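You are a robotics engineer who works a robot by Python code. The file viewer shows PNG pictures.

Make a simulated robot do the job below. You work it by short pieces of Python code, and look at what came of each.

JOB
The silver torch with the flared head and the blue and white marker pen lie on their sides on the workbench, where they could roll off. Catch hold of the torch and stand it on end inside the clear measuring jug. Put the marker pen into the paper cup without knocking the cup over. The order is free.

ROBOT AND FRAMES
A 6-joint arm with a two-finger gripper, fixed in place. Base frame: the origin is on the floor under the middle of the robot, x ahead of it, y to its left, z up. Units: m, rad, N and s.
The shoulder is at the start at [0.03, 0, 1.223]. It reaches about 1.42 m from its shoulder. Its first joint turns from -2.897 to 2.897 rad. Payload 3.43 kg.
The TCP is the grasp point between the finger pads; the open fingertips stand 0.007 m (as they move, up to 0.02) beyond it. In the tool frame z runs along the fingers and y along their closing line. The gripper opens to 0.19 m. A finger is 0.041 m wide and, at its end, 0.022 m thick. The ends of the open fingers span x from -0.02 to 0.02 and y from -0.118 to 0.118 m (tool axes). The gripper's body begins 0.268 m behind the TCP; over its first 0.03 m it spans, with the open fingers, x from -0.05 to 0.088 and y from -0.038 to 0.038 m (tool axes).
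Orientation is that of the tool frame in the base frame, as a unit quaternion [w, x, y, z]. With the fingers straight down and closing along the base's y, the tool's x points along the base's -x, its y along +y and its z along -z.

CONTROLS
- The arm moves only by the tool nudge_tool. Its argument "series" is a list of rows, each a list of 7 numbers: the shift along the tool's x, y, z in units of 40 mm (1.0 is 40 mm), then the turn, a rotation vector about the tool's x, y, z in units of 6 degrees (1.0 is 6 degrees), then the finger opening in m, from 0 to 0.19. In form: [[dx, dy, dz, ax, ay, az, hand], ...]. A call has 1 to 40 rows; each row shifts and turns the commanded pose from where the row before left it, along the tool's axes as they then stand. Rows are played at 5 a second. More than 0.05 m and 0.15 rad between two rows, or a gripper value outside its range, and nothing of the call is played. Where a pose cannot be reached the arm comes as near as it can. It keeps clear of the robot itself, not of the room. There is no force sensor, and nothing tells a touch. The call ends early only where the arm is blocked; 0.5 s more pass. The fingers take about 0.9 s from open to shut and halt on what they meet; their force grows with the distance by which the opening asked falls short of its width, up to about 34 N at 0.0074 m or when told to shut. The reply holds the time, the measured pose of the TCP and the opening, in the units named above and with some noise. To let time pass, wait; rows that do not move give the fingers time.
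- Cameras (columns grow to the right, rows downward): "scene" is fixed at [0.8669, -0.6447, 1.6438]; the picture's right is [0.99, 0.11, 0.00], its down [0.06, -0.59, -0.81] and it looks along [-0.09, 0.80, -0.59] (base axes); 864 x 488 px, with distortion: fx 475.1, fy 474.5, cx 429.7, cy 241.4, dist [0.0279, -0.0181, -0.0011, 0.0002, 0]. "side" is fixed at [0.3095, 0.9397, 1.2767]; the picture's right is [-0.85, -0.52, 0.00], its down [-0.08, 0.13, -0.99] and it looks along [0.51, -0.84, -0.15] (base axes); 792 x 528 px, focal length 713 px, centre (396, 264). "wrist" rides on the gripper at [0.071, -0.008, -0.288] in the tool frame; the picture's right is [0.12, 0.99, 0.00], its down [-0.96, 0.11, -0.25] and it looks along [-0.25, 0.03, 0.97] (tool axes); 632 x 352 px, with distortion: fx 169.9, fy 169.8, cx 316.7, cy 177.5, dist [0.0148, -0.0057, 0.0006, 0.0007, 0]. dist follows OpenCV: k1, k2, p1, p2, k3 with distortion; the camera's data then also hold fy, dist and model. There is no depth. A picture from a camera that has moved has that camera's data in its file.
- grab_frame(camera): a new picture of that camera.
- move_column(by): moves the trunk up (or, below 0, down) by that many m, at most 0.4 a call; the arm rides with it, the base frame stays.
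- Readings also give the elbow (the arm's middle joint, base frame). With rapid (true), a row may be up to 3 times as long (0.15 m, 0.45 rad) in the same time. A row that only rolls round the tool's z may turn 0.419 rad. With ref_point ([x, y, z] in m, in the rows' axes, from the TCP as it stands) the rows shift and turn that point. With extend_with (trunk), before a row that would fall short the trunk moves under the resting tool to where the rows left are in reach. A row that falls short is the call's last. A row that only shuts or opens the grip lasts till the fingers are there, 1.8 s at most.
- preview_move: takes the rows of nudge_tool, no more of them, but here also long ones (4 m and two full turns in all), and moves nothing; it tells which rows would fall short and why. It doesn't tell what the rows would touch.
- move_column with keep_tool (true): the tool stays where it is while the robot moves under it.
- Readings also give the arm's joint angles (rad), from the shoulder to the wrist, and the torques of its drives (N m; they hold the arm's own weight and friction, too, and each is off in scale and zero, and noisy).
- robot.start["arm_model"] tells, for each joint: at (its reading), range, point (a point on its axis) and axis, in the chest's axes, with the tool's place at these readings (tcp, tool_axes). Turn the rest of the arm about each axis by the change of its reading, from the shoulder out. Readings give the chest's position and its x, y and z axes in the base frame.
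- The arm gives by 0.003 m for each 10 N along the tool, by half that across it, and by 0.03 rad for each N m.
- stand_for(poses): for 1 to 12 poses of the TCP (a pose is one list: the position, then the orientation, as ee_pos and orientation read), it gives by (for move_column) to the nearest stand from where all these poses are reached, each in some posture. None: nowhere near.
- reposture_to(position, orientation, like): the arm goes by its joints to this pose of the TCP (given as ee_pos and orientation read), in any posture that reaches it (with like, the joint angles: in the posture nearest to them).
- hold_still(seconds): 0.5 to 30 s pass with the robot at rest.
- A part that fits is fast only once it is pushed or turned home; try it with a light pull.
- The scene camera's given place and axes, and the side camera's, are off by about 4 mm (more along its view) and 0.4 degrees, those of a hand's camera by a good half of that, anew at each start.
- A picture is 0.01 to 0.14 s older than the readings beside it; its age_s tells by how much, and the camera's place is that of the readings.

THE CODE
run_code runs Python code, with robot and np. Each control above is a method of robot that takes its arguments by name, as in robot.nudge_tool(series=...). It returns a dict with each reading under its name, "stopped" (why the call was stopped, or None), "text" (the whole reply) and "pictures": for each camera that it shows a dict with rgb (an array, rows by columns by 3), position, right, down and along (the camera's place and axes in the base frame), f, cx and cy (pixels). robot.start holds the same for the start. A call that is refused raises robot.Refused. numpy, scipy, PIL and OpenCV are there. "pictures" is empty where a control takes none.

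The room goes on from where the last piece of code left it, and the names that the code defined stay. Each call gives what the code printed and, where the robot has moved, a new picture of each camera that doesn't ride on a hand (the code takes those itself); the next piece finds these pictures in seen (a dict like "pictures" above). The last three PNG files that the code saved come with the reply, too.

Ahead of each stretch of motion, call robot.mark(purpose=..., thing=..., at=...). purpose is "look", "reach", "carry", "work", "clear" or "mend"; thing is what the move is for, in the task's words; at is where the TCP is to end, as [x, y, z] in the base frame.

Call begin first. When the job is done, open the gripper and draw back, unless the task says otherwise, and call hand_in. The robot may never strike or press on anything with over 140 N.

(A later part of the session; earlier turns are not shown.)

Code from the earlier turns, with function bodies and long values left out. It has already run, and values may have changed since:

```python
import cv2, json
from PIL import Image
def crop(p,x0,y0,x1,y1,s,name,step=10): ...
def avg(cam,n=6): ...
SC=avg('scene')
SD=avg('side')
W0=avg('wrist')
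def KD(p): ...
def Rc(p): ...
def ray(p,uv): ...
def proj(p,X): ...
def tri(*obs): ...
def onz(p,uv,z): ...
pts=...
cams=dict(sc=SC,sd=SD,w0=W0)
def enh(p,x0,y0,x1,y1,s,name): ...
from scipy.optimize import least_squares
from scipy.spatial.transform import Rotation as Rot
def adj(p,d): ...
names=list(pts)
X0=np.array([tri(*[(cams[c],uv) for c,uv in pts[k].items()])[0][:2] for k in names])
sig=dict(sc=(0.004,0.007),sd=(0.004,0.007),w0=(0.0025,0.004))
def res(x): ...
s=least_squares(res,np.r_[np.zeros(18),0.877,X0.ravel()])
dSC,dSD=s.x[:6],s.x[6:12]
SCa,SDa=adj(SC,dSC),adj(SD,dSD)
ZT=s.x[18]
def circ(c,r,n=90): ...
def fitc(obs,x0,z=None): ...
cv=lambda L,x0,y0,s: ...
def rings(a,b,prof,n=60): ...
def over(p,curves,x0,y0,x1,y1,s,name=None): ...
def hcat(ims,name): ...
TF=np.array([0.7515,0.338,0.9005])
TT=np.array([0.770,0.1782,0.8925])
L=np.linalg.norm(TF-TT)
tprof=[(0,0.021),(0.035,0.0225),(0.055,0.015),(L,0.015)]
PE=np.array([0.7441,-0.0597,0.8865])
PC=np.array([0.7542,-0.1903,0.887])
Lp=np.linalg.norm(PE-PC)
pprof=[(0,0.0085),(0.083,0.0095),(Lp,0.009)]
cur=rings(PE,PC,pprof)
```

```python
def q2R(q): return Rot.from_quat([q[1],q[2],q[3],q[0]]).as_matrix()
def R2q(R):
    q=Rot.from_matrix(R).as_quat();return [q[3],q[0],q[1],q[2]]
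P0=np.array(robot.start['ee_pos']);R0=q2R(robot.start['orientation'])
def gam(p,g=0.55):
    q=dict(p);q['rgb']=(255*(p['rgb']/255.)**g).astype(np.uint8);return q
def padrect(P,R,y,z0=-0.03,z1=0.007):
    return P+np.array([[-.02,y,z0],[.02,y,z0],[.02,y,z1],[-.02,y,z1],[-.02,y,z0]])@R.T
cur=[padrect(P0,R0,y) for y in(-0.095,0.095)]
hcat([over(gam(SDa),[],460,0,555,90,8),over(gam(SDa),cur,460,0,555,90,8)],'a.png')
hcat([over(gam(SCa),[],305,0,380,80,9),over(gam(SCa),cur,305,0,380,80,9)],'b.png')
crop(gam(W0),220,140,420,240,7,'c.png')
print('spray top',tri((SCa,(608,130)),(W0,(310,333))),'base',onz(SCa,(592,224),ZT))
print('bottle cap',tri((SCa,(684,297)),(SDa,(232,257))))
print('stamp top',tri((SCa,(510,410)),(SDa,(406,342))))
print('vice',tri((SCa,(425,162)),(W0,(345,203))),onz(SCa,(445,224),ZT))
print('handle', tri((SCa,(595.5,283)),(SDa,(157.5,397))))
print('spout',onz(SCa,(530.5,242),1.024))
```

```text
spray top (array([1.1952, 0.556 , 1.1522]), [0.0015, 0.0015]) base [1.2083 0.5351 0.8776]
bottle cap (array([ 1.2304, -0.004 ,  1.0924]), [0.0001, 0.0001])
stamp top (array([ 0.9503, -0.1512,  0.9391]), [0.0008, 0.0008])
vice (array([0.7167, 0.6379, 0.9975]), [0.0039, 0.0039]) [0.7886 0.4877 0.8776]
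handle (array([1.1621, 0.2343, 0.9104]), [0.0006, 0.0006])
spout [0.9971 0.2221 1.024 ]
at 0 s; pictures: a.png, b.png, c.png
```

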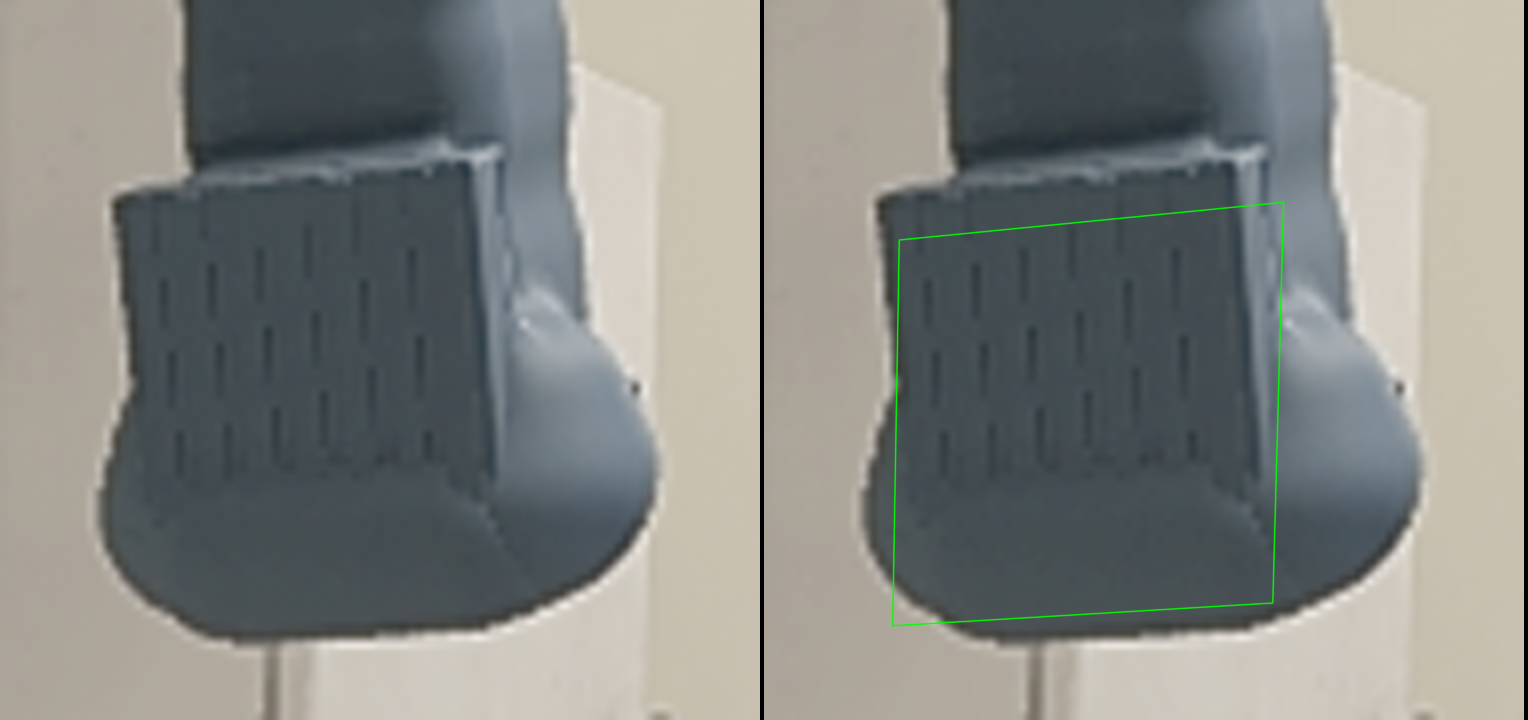

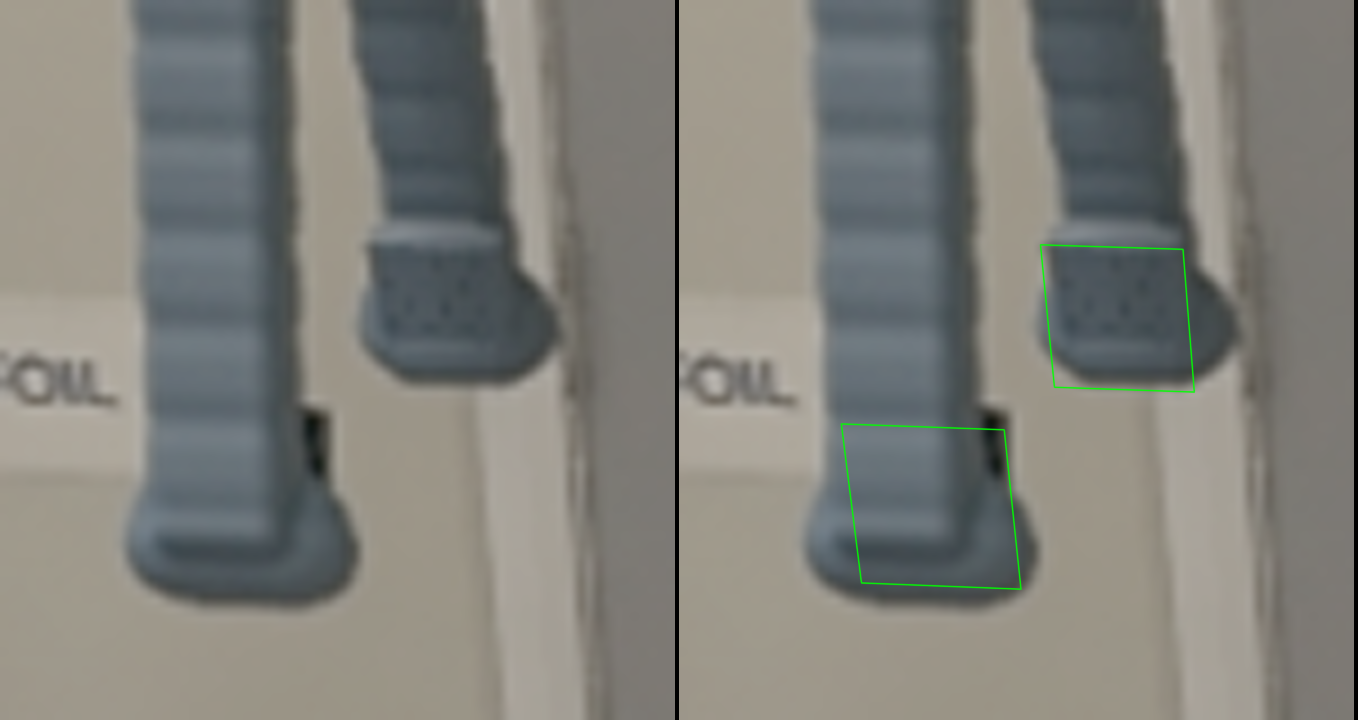

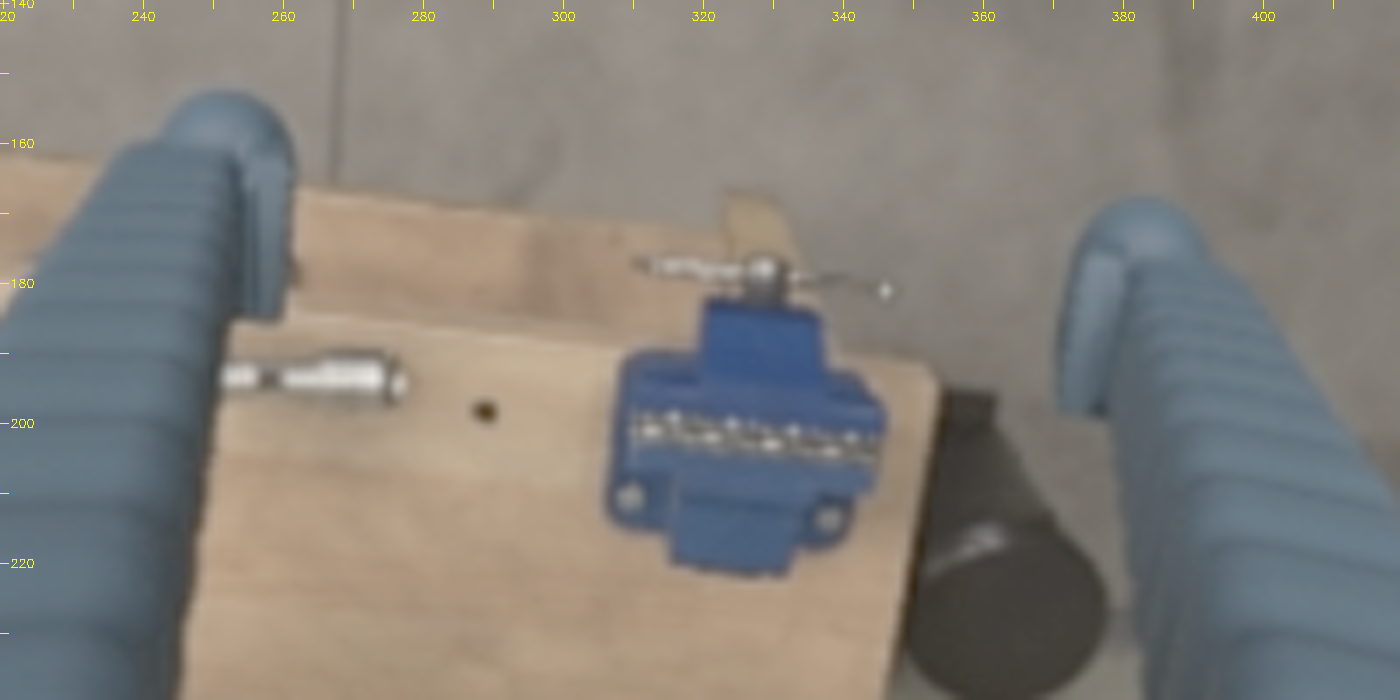

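```python
AM=robot.start['arm_model'];CH=np.array(robot.start['chest position'])
act=[0,1,3,4,5,6]
def fk(q,pts=False):
    T=np.eye(4);out=[]
    for i in range(7):
        a=np.array(AM['axis'][i]);p=np.array(AM['point'][i])
        out.append((T@np.r_[p,1])[:3]+CH)
        if i==2: continue
        R=Rot.from_rotvec(a/np.linalg.norm(a)*(q[i]-AM['at'][i])).as_matrix();M=np.eye(4);M[:3,:3]=R;M[:3,3]=p-R@p;T=T@M
    P=(T@np.r_[AM['tcp'],1])[:3]+CH;R=T[:3,:3]@np.array(AM['tool_axes']).T
    return (P,R,np.array(out)) if pts else (P,R)
def ik(P,R,q0):
    def f(x):
        q=np.zeros(7);q[act]=x;p,r=fk(q);return np.r_[p-P,0.3*Rot.from_matrix(r@R.T).as_rotvec()]
    s=least_squares(f,np.array(q0)[act]);q=np.zeros(7);q[act]=s.x;return q,np.linalg.norm(s.fun)
def unit(v): v=np.array(v,float);return v/np.linalg.norm(v)
def slant(hdir,phi):
    h=unit([hdir[0],hdir[1],0]);phi=np.radians(phi)
    z=h*np.cos(phi)-np.array([0,0,1])*np.sin(phi);x=h*np.sin(phi)+np.array([0,0,1])*np.cos(phi)
    return np.c_[x,np.cross(z,x),z]
def bez(ctrl,t):
    c=[np.array(x,float) for x in ctrl]
    while len(c)>1: c=[(1-t)*a+t*b for a,b in zip(c,c[1:])]
    return c[0]
def ease(n,a=0.25):
    t=(np.arange(n)+0.5)/n;v=np.minimum(1,np.minimum(t,1-t)/a);v=np.sin(v*np.pi/2)**1.3;return np.cumsum(v)/v.sum()
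def sm(t,a,b): u=np.clip((t-a)/(b-a),0,1);return u*u*(3-2*u)
def path(ctrl,Ra,Rb,n,g0,g1,rw=(0,1),gw=(0,0.7)):
    ts=np.linspace(0,1,400);B=np.array([bez(ctrl,t) for t in ts]);s=np.r_[0,np.cumsum(np.linalg.norm(np.diff(B,axis=0),axis=1))];s/=s[-1]
    rv=Rot.from_matrix(Rb@Ra.T).as_rotvec();out=[]
    for e in ease(n):
        k=np.clip((e-rw[0])/(rw[1]-rw[0]),0,1)
        out.append((bez(ctrl,np.interp(e,s,ts)),Rot.from_rotvec(rv*k).as_matrix()@Ra,g0+(g1-g0)*np.clip((e-gw[0])/(gw[1]-gw[0]),0,1)))
    return out
def rows(P,R,pl):
    out=[]
    for p,r,g in pl:
        out.append([*(R.T@(p-P)/0.04),*(Rot.from_matrix(R.T@r).as_rotvec()/np.radians(6)),g]);P,R=p,r
    a=np.array(out);print('rows',len(a),'max step',(np.linalg.norm(a[:,:3],axis=1).max()*.04).round(4),(np.linalg.norm(a[:,3:6],axis=1).max()*np.radians(6)).round(3))
    return a.tolist()
def chk(pl,q,every=4):
    Q=[q]
    for i,(p,r,g) in enumerate(pl):
        q,e=ik(p,r,q);Q.append(q)
        if i%every==0 or i==len(pl)-1 or e>1e-3: print(i,p.round(3),q[act].round(2),round(e,4),'wrist',fk(q,True)[2][5].round(2))
    print('max dq',np.abs(np.diff(Q,axis=0)).max(0)[act].round(2));return q
CP,CR=P0.copy(),R0.copy()
JUG=np.array([1.0673,0.232]);CUP=np.array([1.0816,-0.0743])
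ut=unit(TF-TT);Rg=slant(ut,28)
Gt=TT+0.023*ut;Gt[2]=ZT+0.003+0.0205*np.cos(np.radians(28))+0.02*np.sin(np.radians(28));print(Gt)
pre=Gt+np.array([0,0,0.055])-0.02*unit([ut[0],ut[1],0])
pl1=path([CP,CP*0.45+pre*0.55+[0,-0.03,0.05],pre+[0,-0.015,0.08],pre],CR,Rg,22,0.19,0.075,rw=(0,0.95))
q=chk(pl1,np.array(robot.start['joint angles']))
r1=rows(CP,CR,pl1);print(robot.preview_move(series=r1)['text'])
for az in (-30,-10,10,30):
    h=np.array([np.cos(np.radians(az)),np.sin(np.radians(az)),0]);Rp=slant(-h,180-59)@np.eye(3)
    for z in (1.02,1.21):
        qq,e=ik(np.r_[JUG,z],Rp,[-.2,.8,0,.5,0,1,0]);print(az,z,Rp[:,2].round(2),Rp[:,0].round(2),qq[act].round(2),round(e,4))
```

```text
[0.76735823 0.2010192  0.90806498]
0 [0.54  0.5   1.343] [-0.77  0.44  1.15  0.01  1.56  0.78] 0.0 wrist [0.54 0.5  1.76]
4 [0.577 0.44  1.295] [-0.56  0.43  1.29  0.19  1.46  0.75] 0.0 wrist [0.63 0.38 1.7 ]
8 [0.635 0.353 1.219] [-0.27  0.51  1.43  0.46  1.38  0.68] 0.0 wrist [0.74 0.19 1.59]
12 [0.693 0.271 1.138] [-0.02  0.67  1.48  0.69  1.37  0.63] 0.0 wrist [0.8  0.01 1.45]
16 [0.747 0.201 1.044] [0.17 0.88 1.48 0.9  1.39 0.62] 0.0 wrist [ 0.82 -0.14  1.27]
20 [0.77  0.181 0.966] [0.23 1.03 1.48 1.01 1.37 0.61] 0.0 wrist [ 0.81 -0.18  1.16]
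21 [0.77  0.181 0.963] [0.23 1.03 1.47 1.01 1.37 0.61] 0.0 wrist [ 0.81 -0.18  1.16]
max dq [0.08 0.06 0.05 0.07 0.03 0.02]
rows 22 max step 0.0323 0.106
every row is in reach
-30 1.02 [ 0.45 -0.26 -0.86] [-0.74  0.43 -0.52] [-0.38  0.99  0.96 -0.54  0.9   1.18] 0.0
-30 1.21 [ 0.45 -0.26 -0.86] [-0.74  0.43 -0.52] [-0.38  0.94  0.63 -0.44  1.24  0.98] 0.0
-10 1.02 [ 0.51 -0.09 -0.86] [-0.84  0.15 -0.52] [-0.31  0.89  1.19 -0.43  0.62  0.78] 0.0
-10 1.21 [ 0.51 -0.09 -0.86] [-0.84  0.15 -0.52] [-0.31  0.79  0.94 -0.3   0.94  0.61] 0.0
10 1.02 [ 0.51  0.09 -0.86] [-0.84 -0.15 -0.52] [-0.23  0.86  1.27 -0.06  0.48  0.1 ] 0.0
10 1.21 [ 0.51  0.09 -0.86] [-0.84 -0.15 -0.52] [-0.23  0.75  1.03 -0.04  0.82  0.07] 0.0
30 1.02 [ 0.45  0.26 -0.86] [-0.74 -0.43 -0.52] [-0.14  0.88  1.22  0.36  0.57 -0.64] 0.0
30 1.21 [ 0.45  0.26 -0.86] [-0.74 -0.43 -0.52] [-0.14  0.77  0.98  0.25  0.9  -0.48] 0.0
at 0 s; pictures: scene, side
```

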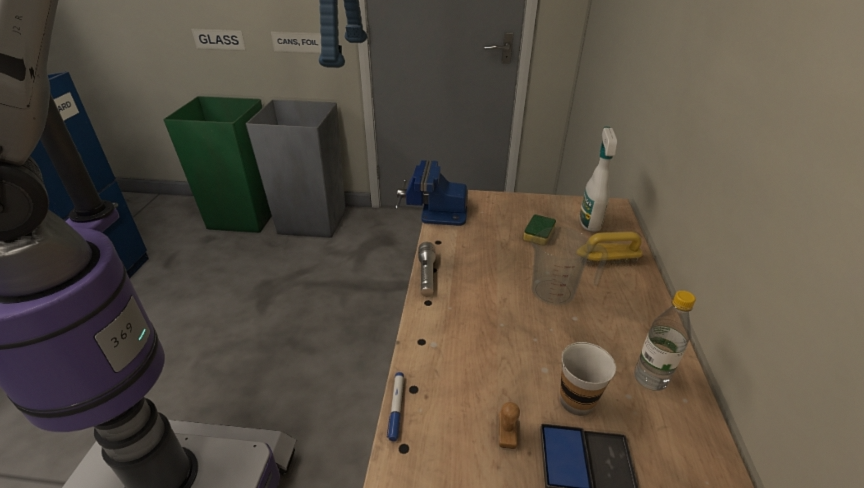

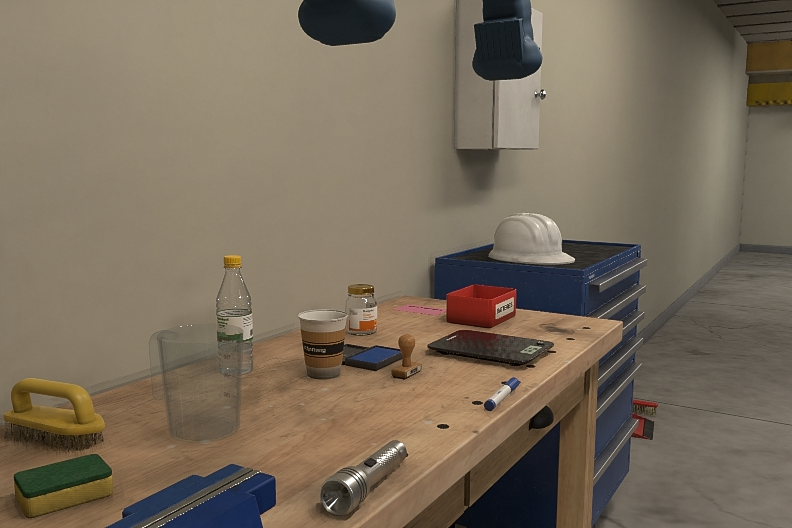

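```python
def go(pl,extra=0):
    global CP,CR,last
    r=rows(CP,CR,pl)+[[0,0,0,0,0,0,pl[-1][2]]]*extra
    last=robot.nudge_tool(series=r);CP,CR=pl[-1][0].copy(),pl[-1][1].copy()
    print(last['text']);print('err',(np.array(last['ee_pos'])-CP).round(4),Rot.from_matrix(q2R(last['orientation'])@CR.T).as_rotvec().round(4));return last
robot.mark(purpose='reach',thing='silver torch',at=Gt.tolist())
go(pl1)
W1=avg('wrist');S1=adj(avg('scene'),dSC);D1=adj(avg('side'),dSD)
Pm,Rm=np.array(last['ee_pos']),q2R(last['orientation'])
def boxes(P,R,w,tip=0.019):
    out=[]
    for sg in(-1,1):
        for y in (w/2,w/2+0.022): out.append(padrect(P,R,sg*y,tip-0.04,tip))
    return out
cur=rings(TF,TT,tprof)+boxes(Pm,Rm,0.075,0.018)
hcat([over(gam(W1),[],260,120,380,260,5),over(gam(W1),cur,260,120,380,260,5)],'a.png')
hcat([over(gam(D1),[],310,330,460,525,4),over(gam(D1),cur,310,330,460,525,4)],'b.png')
crop(W1,0,0,632,352,2,'c.png',20)
```

```text
rows 22 max step 0.0323 0.106
time_s: 5.5
ee_pos: [0.7683, 0.1827, 0.9672]
orientation: [-0.383, 0.57, 0.641, 0.343]
gripper_width: 0.0748
joint angles: [0.229, 1.019, 0.0, 1.489, 1.014, 1.365, 0.602]
joint torques: [2.29, -59.36, 0.41, -11.72, 0.63, 0.98, 0.34]
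elbow: [0.5232, -0.1138, 1.4821]
joints allow a turn about the tool's z of: [2.269, -3.491]
trunk travel left (down, up): [-0.2, 0.24]
chest position: [0.0005, 0.001, 1.2213]
chest axes: [[1.0, 0.0001, -0.0009], [-0.0001, 1.0, 0.0], [0.0009, 0.0, 1.0]]
err [-0.0014  0.0015  0.0041] [-0.0018 -0.0033  0.    ]
at 6 s; pictures: scene, side, a.png, b.png, c.png
```

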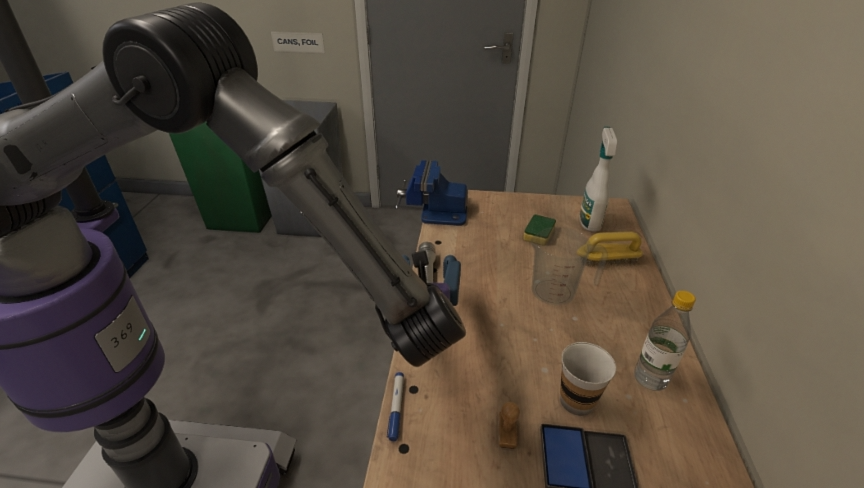

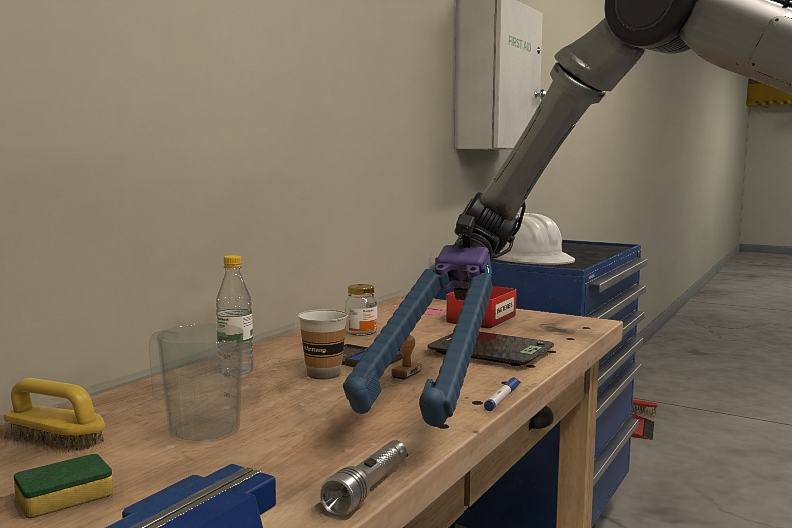

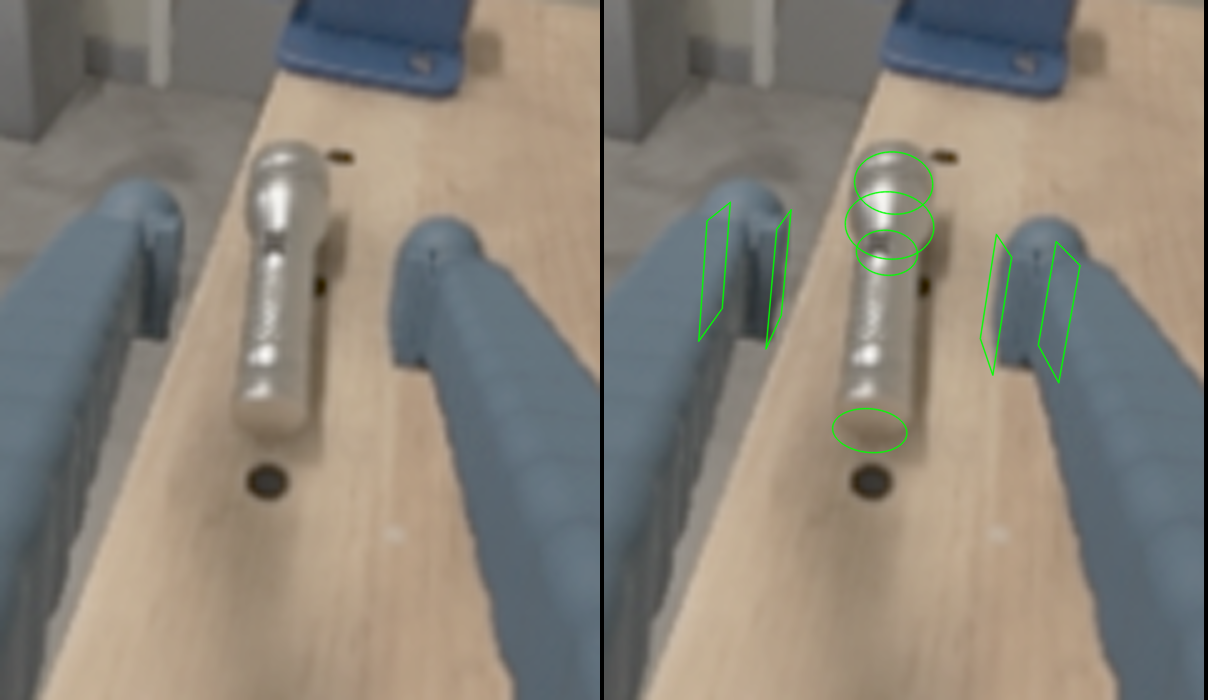

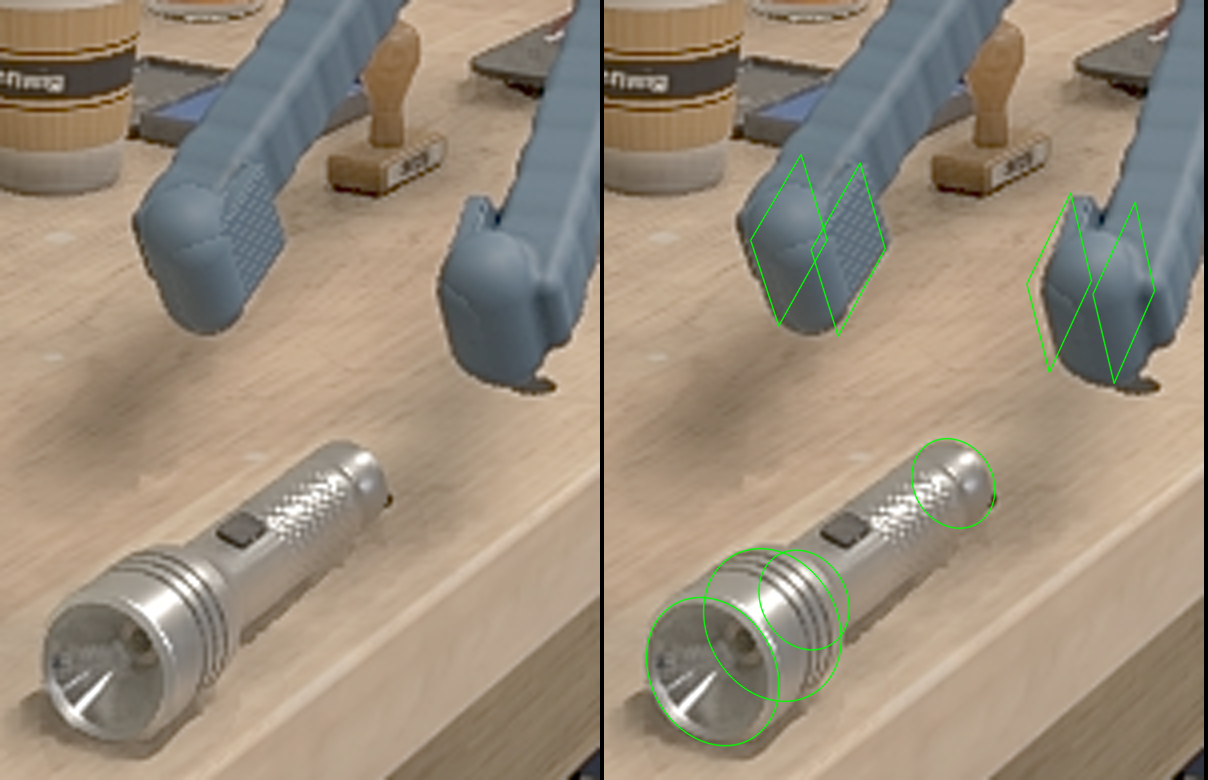

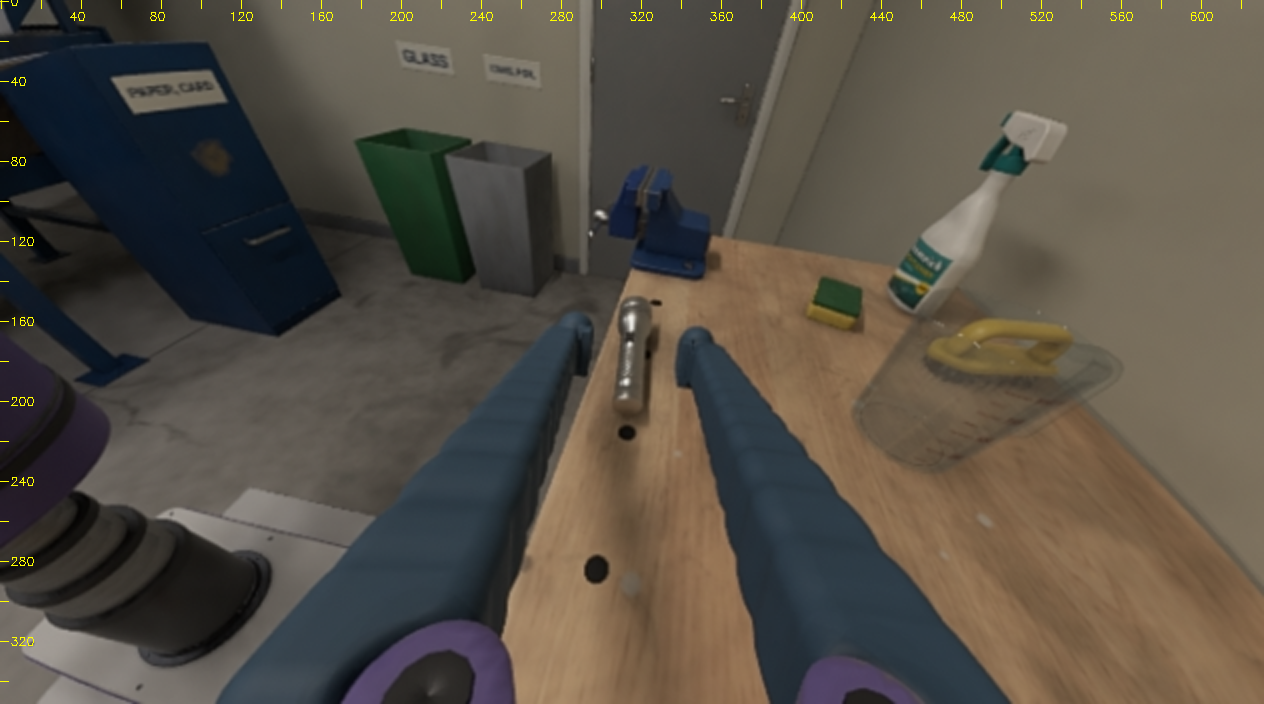

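```python
# hand-eye from the start reading
Wp=robot.start['pictures']['wrist']
Rhe=R0.T@Rc(Wp);the=R0.T@(np.array(Wp['position'])-P0);print(the)
def toolpose(p):
    R=Rc(p)@Rhe.T;return np.array(p['position'])-R@the,R
ps=[robot.grab_frame(camera='wrist')['pictures']['wrist'] for _ in range(5)]
for p in ps+[W1]:
    P,R=toolpose(p);print(p['position'],(P-CP).round(4),Rot.from_matrix(R@CR.T).as_rotvec().round(4))
def blob(p,uv,r=7,dark=True):
    g=p['rgb'].astype(float).mean(2);x,y=int(round(uv[0])),int(round(uv[1]));s=g[y-r:y+r+1,x-r:x+r+1]
    bg=np.median(np.r_[s[0],s[-1],s[:,0],s[:,-1]]);w=(bg-s);w=np.clip(w-0.3*w.max(),0,0.4*w.max());Y,X=np.mgrid[y-r:y+r+1,x-r:x+r+1]
    return (round((w*X).sum()/w.sum(),2),round((w*Y).sum()/w.sum(),2))
print(blob(W1,(313,216),8),blob(W1,(297.5,284),10),blob(W1,(328,151),3))
print(blob(SC,(427.5,302.4),5),blob(SC,(421,341.5),6),blob(SC,(413,389),7),blob(SC,(403.4,448),7),blob(SD,(442.5,426),8))
crop(W1,280,190,510,310,6,'a.png')
```

```text
[ 0.0701 -0.007  -0.2887]
[ 0.7853 -0.0358  1.1654] [-0.002   0.004   0.0044] [-0.0017 -0.0058  0.0011]
[ 0.7853 -0.0358  1.1654] [-0.002   0.004   0.0044] [-0.0017 -0.0058  0.0011]
[ 0.7853 -0.0358  1.1654] [-0.002   0.004   0.0044] [-0.0017 -0.0058  0.0011]
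[ 0.7853 -0.0358  1.1654] [-0.002   0.004   0.0044] [-0.0017 -0.0058  0.0011]
[ 0.7853 -0.0358  1.1654] [-0.002   0.004   0.0044] [-0.0017 -0.0058  0.0011]
[ 0.7853 -0.0358  1.1654] [-0.002   0.004   0.0044] [-0.0017 -0.0058  0.0011]
(np.float64(312.94), np.float64(215.5)) (np.float64(297.87), np.float64(284.28)) (np.float64(327.56), np.float64(151.03))
(np.float64(427.76), np.float64(302.25)) (np.float64(421.2), np.float64(341.68)) (np.float64(413.14), np.float64(389.32)) (np.float64(403.25), np.float64(448.14)) (np.float64(442.62), np.float64(425.97))
at 6 s; pictures: a.png
```

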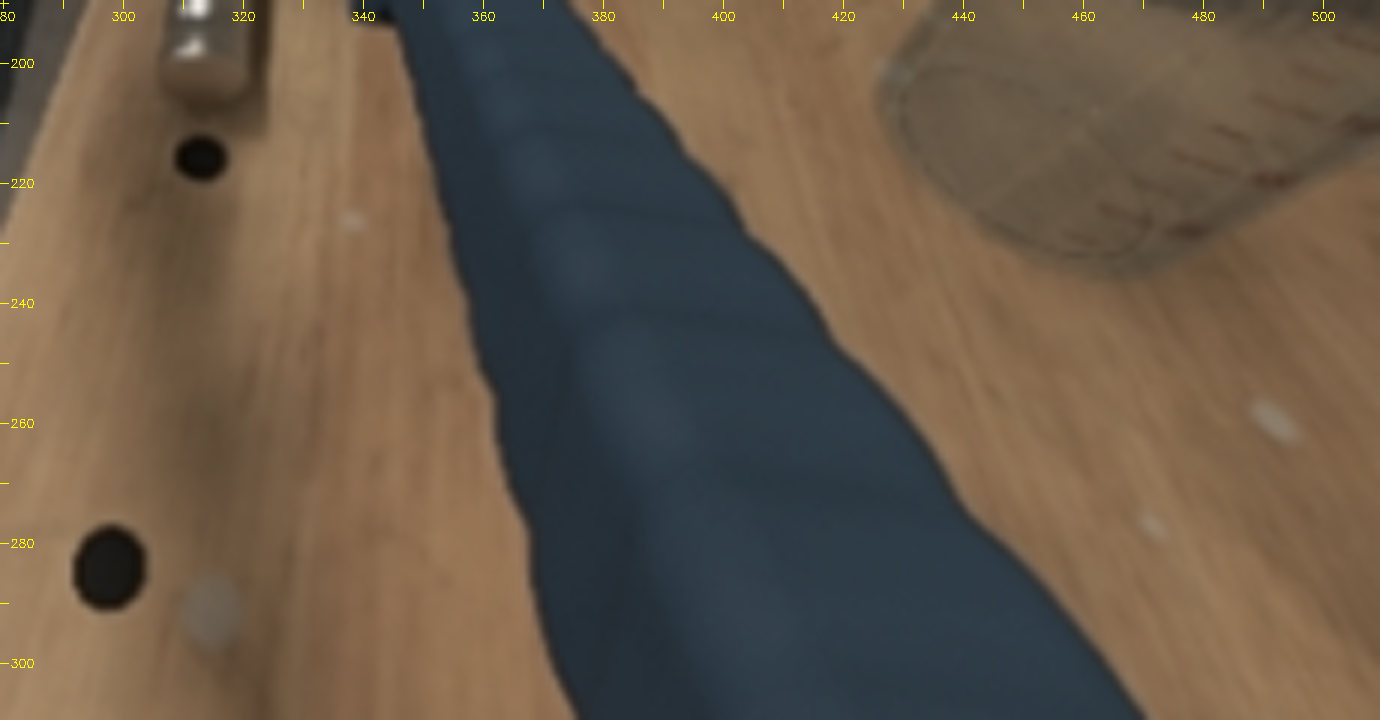

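```python
cams['w1']=W1
pts['C']=dict(sc=(427.7,302.3),w1=(312.94,215.5))
pts['D'].update(w1=(297.87,284.28),sc=(421.2,341.6),sd=(442.6,425.9))
pts['A']['w1']=(327.56,151.03)
pts['g']['w1']=cv([(212,612)],280,190,6)[0]
pts['s1']['w1']=cv([(353,221)],280,190,6)[0]
pts['s3']['w1']=cv([(1152,524)],280,190,6)[0]
pts['s4']=dict(w1=cv([(1274,421)],280,190,6)[0],sc=(574,318.3))
def wadj(p,d):
    R=Rc(p);return adj(p,np.r_[R@d[:3],R@d[3:]])
def BA():
    names=list(pts);X0=np.array([tri(*[(cams[c],uv) for c,uv in pts[k].items()])[0][:2] for k in names])
    ws=[c for c in cams if c[0]=='w'];n0=19+6*len(ws)
    def mk(x):
        C=dict(sc=adj(SC,x[:6]),sd=adj(SD,x[6:12]))
        for i,c in enumerate(ws): C[c]=adj(wadj(cams[c],x[12:18]),x[19+6*i:25+6*i])
        return C
    sg=np.r_[[.004]*3,[.007]*3,[.004]*3,[.007]*3,[.0025]*3,[.004]*3,1e3,([.0005]*3+[.001]*3)*len(ws)]
    def res(x):
        C=mk(x);r=list(x[:n0]/sg)
        for k,XY in zip(names,x[n0:].reshape(-1,2)):
            for c,uv in pts[k].items(): r+=list((proj(C[c],[*XY,x[18]])[0]-uv)/0.3)
        return np.array(r)
    s=least_squares(res,np.r_[np.zeros(18),0.877,np.zeros(n0-19),X0.ravel()],x_scale=0.001)
    cov=np.linalg.inv(s.jac.T@s.jac)
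    print('cost',s.cost,s.x[:18].reshape(3,6).round(4),'z',s.x[18],np.sqrt(cov[18,18]));print(dict(zip(names,s.x[n0:].reshape(-1,2).round(4).tolist())))
    return s.x,mk(s.x)
xb,C=BA()
print('face',tri((C['sc'],(426,248)),(C['sd'],(336,496.8))))
print('tail',tri((C['sc'],(426.3,291.5)),(C['sd'],(397,450)),(C['w1'],(313.6,202.8))))
cur=boxes(Pm,Rm,0.075,0.018)
hcat([over(gam(C['w1']),cur,270,140,370,220,7),over(gam(adj(avg('side'),xb[6:12])),cur,335,360,460,435,6)],'a.png')
```

```text
cost 6215.972844498514 [[ 0.0179  0.0264  0.0186 -0.0227  0.0312  0.0285]
 [-0.0465 -0.0156  0.0204  0.0125 -0.0256  0.0111]
 [-0.0307  0.0306  0.0219  0.0645  0.0038  0.0012]] z 0.8984780398420341 0.0020662720346587425
{'D': [0.7513, 0.0336], 'E': [0.7538, -0.086], 'F': [0.7576, -0.2025], 'A': [0.7484, 0.3692], 'g': [0.7743, 0.031], 'k': [0.7796, -0.0988], 'ke': [0.7026, 0.0246], 's1': [0.801, 0.1344], 's2': [1.0045, -0.0129], 's3': [0.9517, 0.0792], 'C': [0.7506, 0.1408], 's4': [1.0467, 0.1372]}
face (array([0.7271, 0.3221, 0.9186]), [0.0042, 0.0042])
tail (array([0.7475, 0.1623, 0.9107]), [0.0041, 0.0026, 0.0052])
at 6 s; pictures: a.png
```

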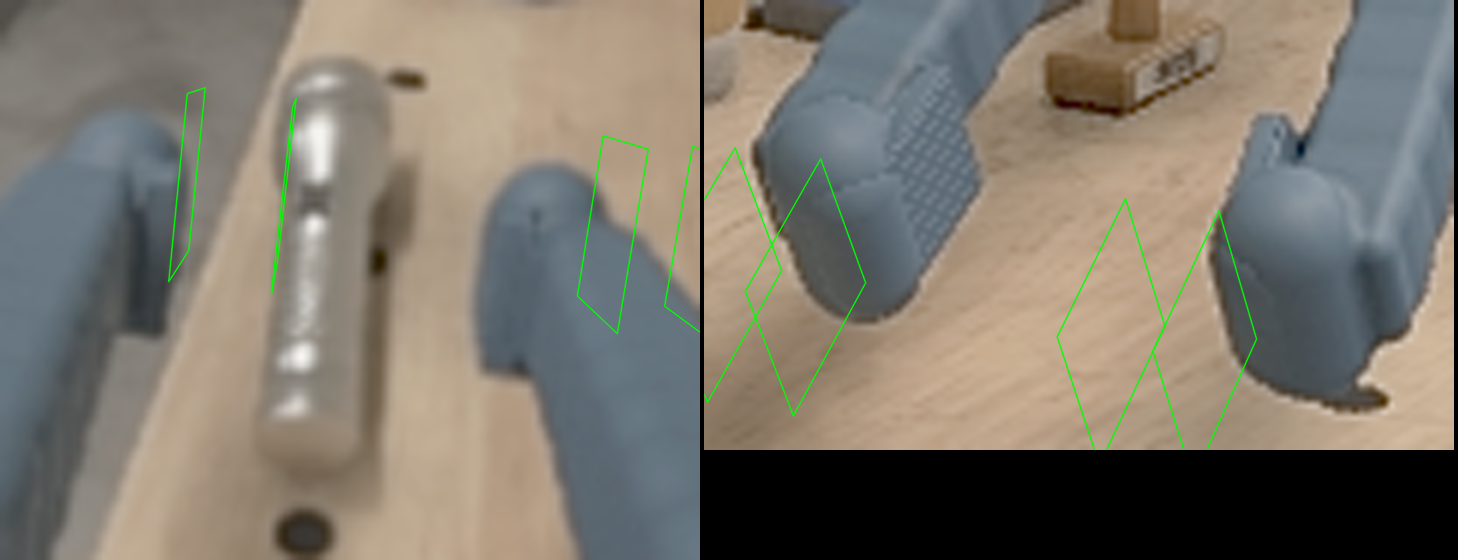

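```python
uv=pts['s3'].pop('w1');print(proj(SCa,onz(W1,uv,ZT)),proj(SCa,onz(W1,pts['s4']['w1'],ZT)))
pts['s5']=dict(w1=uv,sc=(534.5,339.4))
xb,C=BA()
print('face',tri((C['sc'],(426,248)),(C['sd'],(336,496.8))))
print('tail',tri((C['sc'],(426.3,291.5)),(C['sd'],(397,450)),(C['w1'],(313.6,202.8))))
hcat([over(gam(C['w1']),cur,270,140,370,220,7),over(gam(adj(avg('side'),xb[6:12])),cur,335,360,460,435,6)],'a.png')
```

```text
[[552.74054203 326.92700445]] [[576.3774678  315.71491353]]
cost 763.2648382310181 [[-0.0085  0.0072  0.0117 -0.0069 -0.0215  0.0153]
 [-0.0132 -0.0041  0.006   0.0011  0.0037  0.0104]
 [-0.0036  0.0132  0.007   0.0156 -0.0001  0.007 ]] z 0.8804528513328346 0.0021327015658477544
{'D': [0.7733, 0.0384], 'E': [0.7745, -0.0812], 'F': [0.7757, -0.2013], 'A': [0.7722, 0.3944], 'g': [0.7987, 0.0349], 'k': [0.8003, -0.0939], 'ke': [0.7236, 0.0306], 's1': [0.8242, 0.1464], 's2': [1.0265, -0.0011], 's3': [0.9423, 0.1113], 'C': [0.7728, 0.1571], 's4': [1.0983, 0.1472], 's5': [1.0267, 0.0945]}
face (array([0.7469, 0.3366, 0.9027]), [0.0011, 0.0011])
tail (array([0.7678, 0.1767, 0.8952]), [0.0019, 0.0006, 0.0019])
at 6 s; pictures: a.png
```

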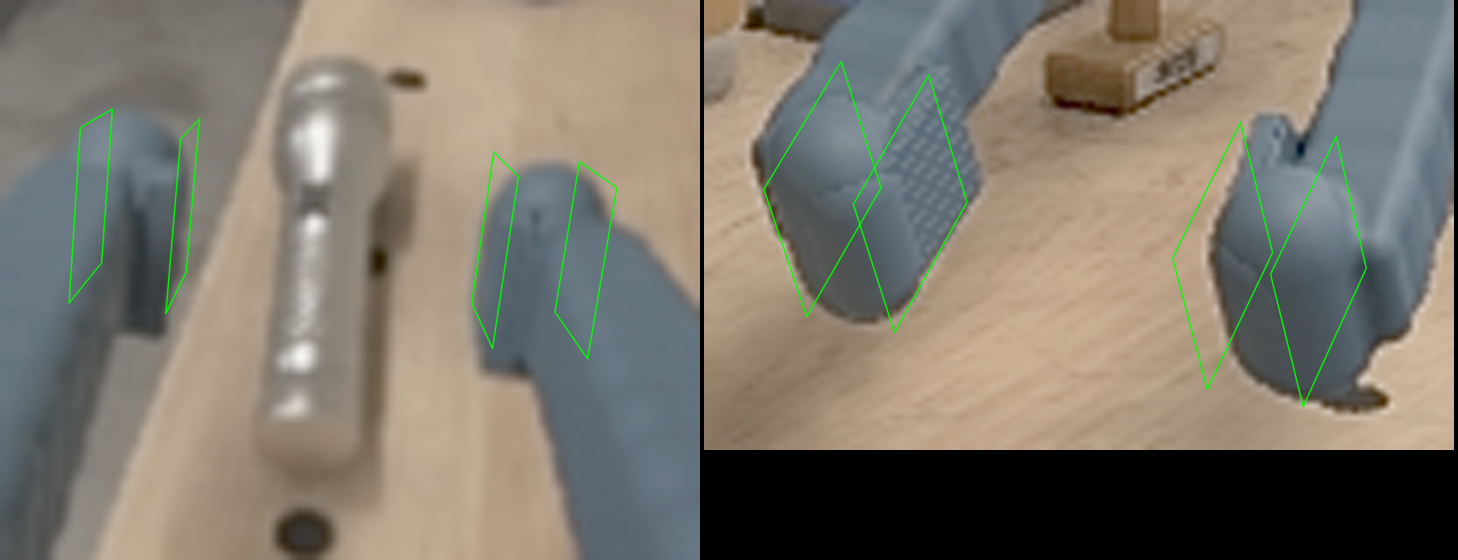

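```python
pts['s5']['sc']=(550.4,329.2)
xb,C=BA()
print('face',tri((C['sc'],(426,248)),(C['sd'],(336,496.8))))
print('tail',tri((C['sc'],(426.3,291.5)),(C['sd'],(397,450)),(C['w1'],(313.6,202.8))))
hcat([over(gam(C['w1']),cur,270,140,370,220,7),over(gam(adj(avg('side'),xb[6:12])),cur,335,360,460,435,6)],'a.png')
```

```text
cost 4.7706770272533445 [[-0.0002  0.0031  0.0027  0.0016 -0.0038  0.0055]
 [ 0.0004 -0.0005  0.0014 -0.0014  0.0008 -0.0015]
 [-0.      0.0025 -0.0001  0.0013 -0.0004  0.0022]] z 0.8815187464676032 0.002138367737770629
{'D': [0.7754, 0.0394], 'E': [0.7752, -0.0806], 'F': [0.7754, -0.2009], 'A': [0.775, 0.3989], 'g': [0.8013, 0.0356], 'k': [0.8009, -0.0938], 'ke': [0.7253, 0.0328], 's1': [0.8269, 0.1484], 's2': [1.0271, -0.0049], 's3': [0.9444, 0.1092], 'C': [0.7752, 0.1605], 's4': [1.1058, 0.1475], 's5': [1.0508, 0.1074]}
face (array([0.7511, 0.339 , 0.9043]), [0.0006, 0.0006])
tail (array([0.7702, 0.1797, 0.8968]), [0.0004, 0.0008, 0.001])
at 6 s; pictures: a.png
```

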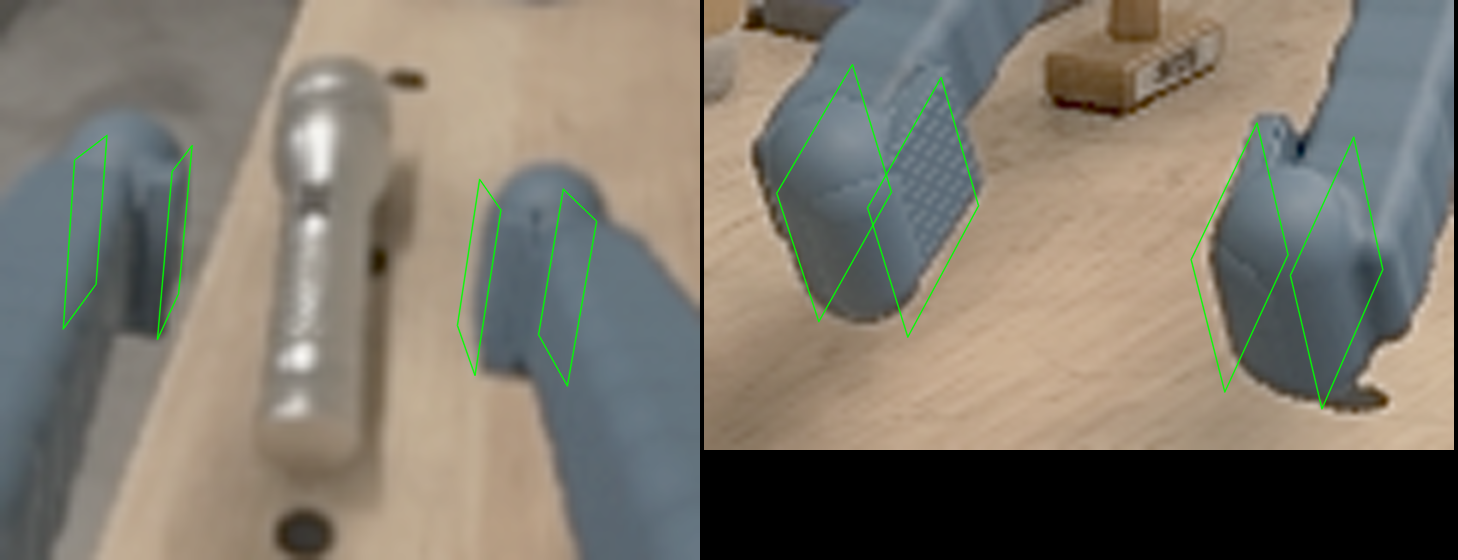

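```python
ZT=0.881
TF=np.array([0.7511,0.339,0.904]);TT=np.array([0.7702,0.1797,0.8962])
G=Gt+[0.0005,-0.0005,0.0005]
go(path([CP,CP*0.4+G*0.6+[0,-0.001,0],G],CR,CR,6,0.075,0.06))
def look():
    global W,S,D,Pm,Rm
    W=wadj(avg('wrist'),xb[12:18]);S=adj(avg('scene'),xb[:6]);D=adj(avg('side'),xb[6:12]);Pm,Rm=np.array(last['ee_pos']),q2R(last['orientation'])
look()
cur=rings(TF,TT,tprof)+boxes(Pm,Rm,0.06,0.019)
hcat([over(gam(W),[],270,120,370,220,7),over(gam(W),cur,270,120,370,220,7)],'a.png')
hcat([over(gam(D),[],315,400,445,525,5),over(gam(D),cur,315,400,445,525,5)],'b.png')
```

```text
rows 6 max step 0.012 0.0
time_s: 7.0
ee_pos: [0.7672, 0.2021, 0.9097]
orientation: [-0.386, 0.569, 0.64, 0.342]
gripper_width: 0.0601
joint angles: [0.206, 1.091, 0.0, 1.484, 1.044, 1.325, 0.553]
joint torques: [2.4, -61.69, 0.18, -11.0, 0.57, 1.11, 0.31]
elbow: [0.545, -0.1056, 1.4465]
joints allow a turn about the tool's z of: [2.443, -3.491]
trunk travel left (down, up): [-0.2, 0.24]
chest position: [0.0006, 0.0007, 1.2218]
chest axes: [[1.0, 0.0001, -0.0013], [-0.0001, 1.0, 0.0001], [0.0013, -0.0001, 1.0]]
err [-0.0007  0.0016  0.0011] [0.0018 0.0017 0.003 ]
at 7 s; pictures: scene, side, a.png, b.png
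```

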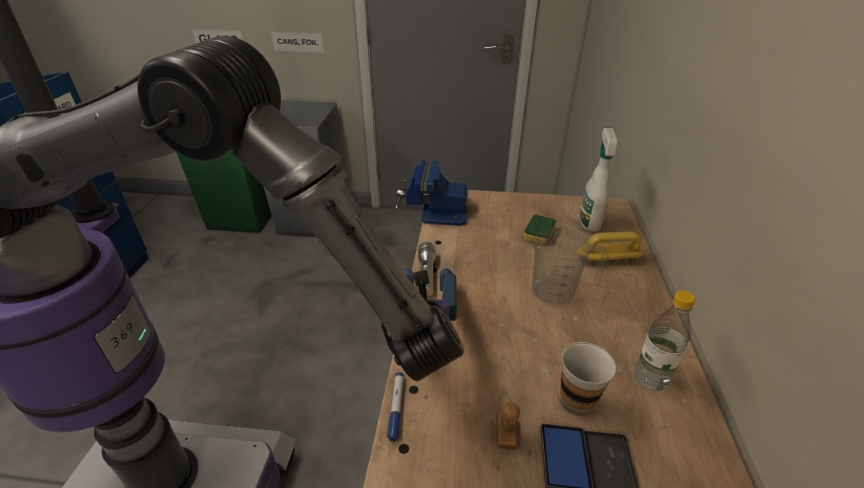

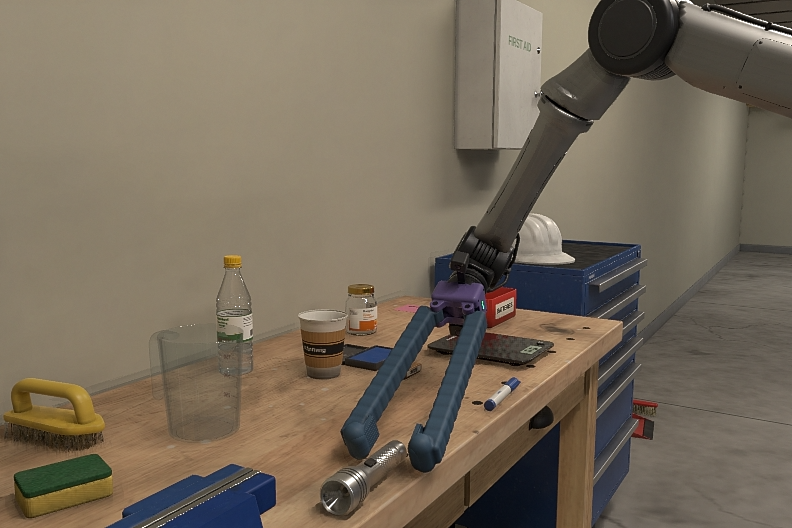

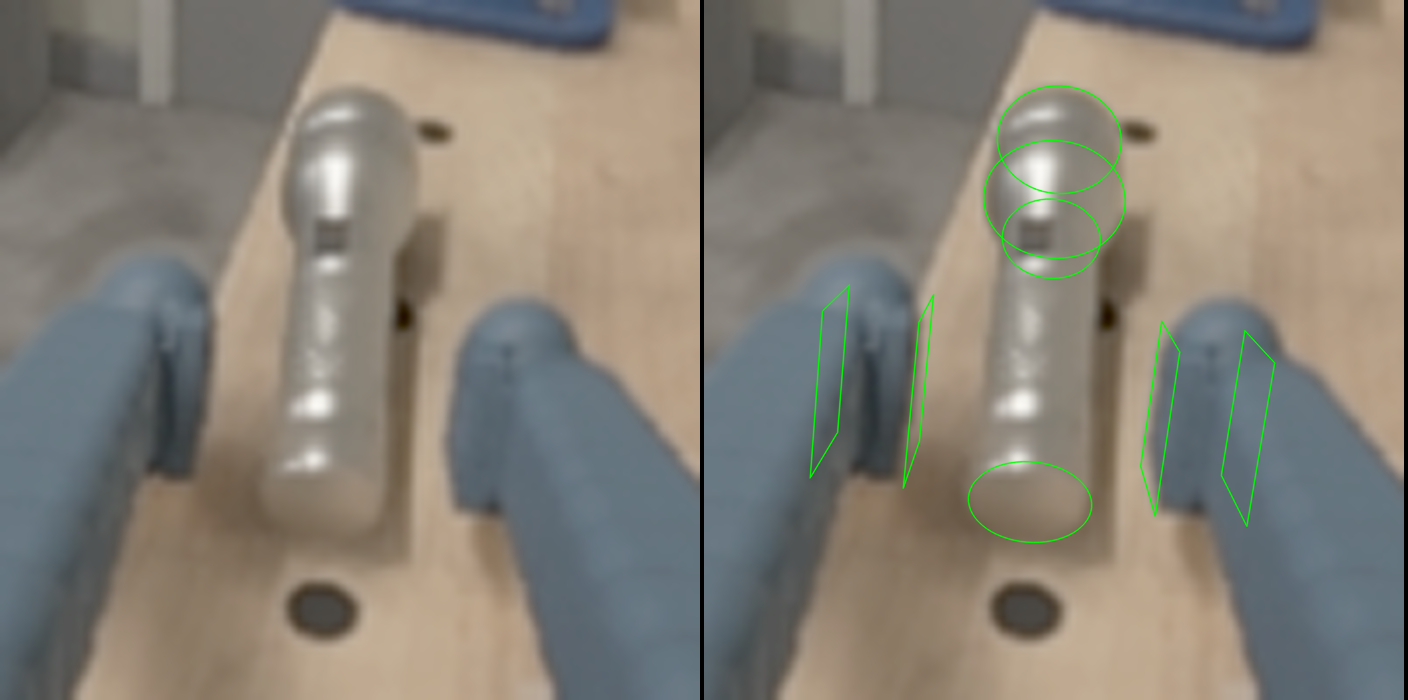

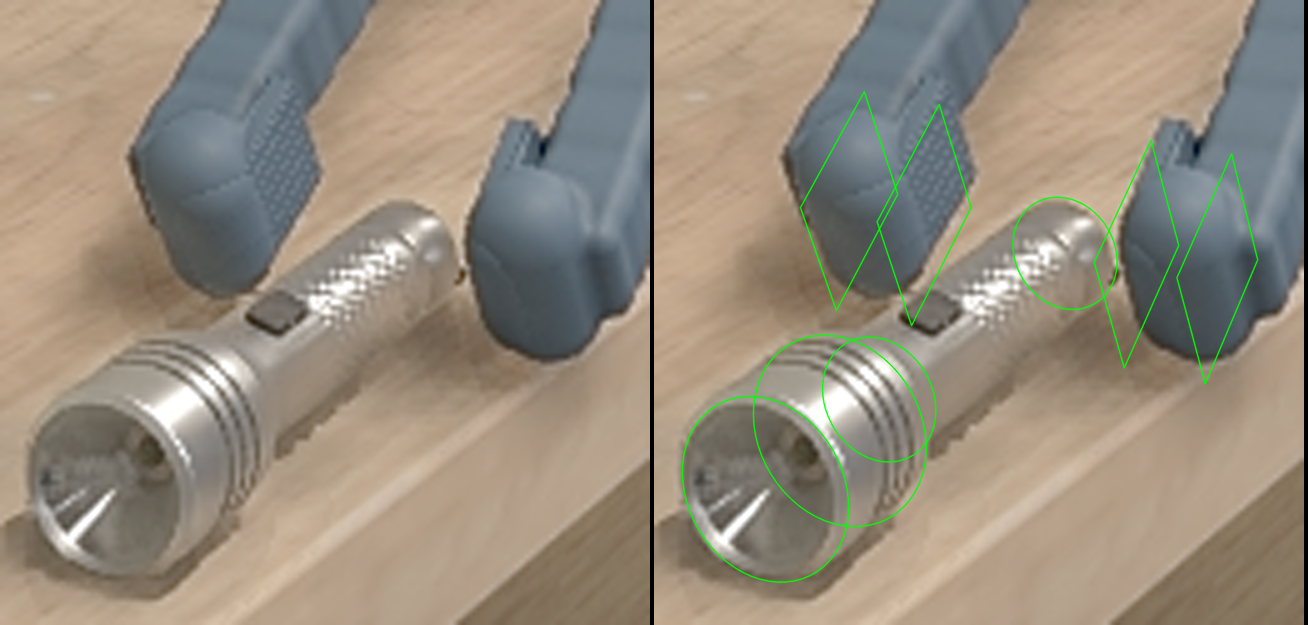

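```python
Wr=robot.grab_frame(camera='wrist')['pictures']['wrist']
P,R=toolpose(Wr);print(P.round(4),(P-CP).round(4),Rot.from_matrix(R@CR.T).as_rotvec().round(4))
P1,R1=toolpose(W1);print(P1.round(4))
print('fk',fk(last['joint angles'])[0].round(4))
D1b=adj(dict(SD,rgb=D1['rgb']),xb[6:12])
print(proj(D,P1),proj(D,P),proj(D,Pm))
hcat([over(gam(D1b),boxes(P1,R1,0.075,0.018),335,360,460,440,6),over(gam(D),boxes(P,R,0.06,0.019),330,405,455,485,6)],'a.png')
hcat([over(gam(W1),[],280,145,360,205,9),over(gam(W),[],280,145,360,205,9)],'b.png')
```

```text
[0.7643 0.2041 0.9118] [-0.0035  0.0036  0.0033] [0.0006 0.0016 0.0034]
[0.7676 0.1852 0.9675]
fk [0.7651 0.2027 0.914 ]
[[395.98951553 399.54987038]] [[390.43019615 446.19220833]] [[389.34258217 446.76944299]]
at 7 s; pictures: a.png, b.png
```

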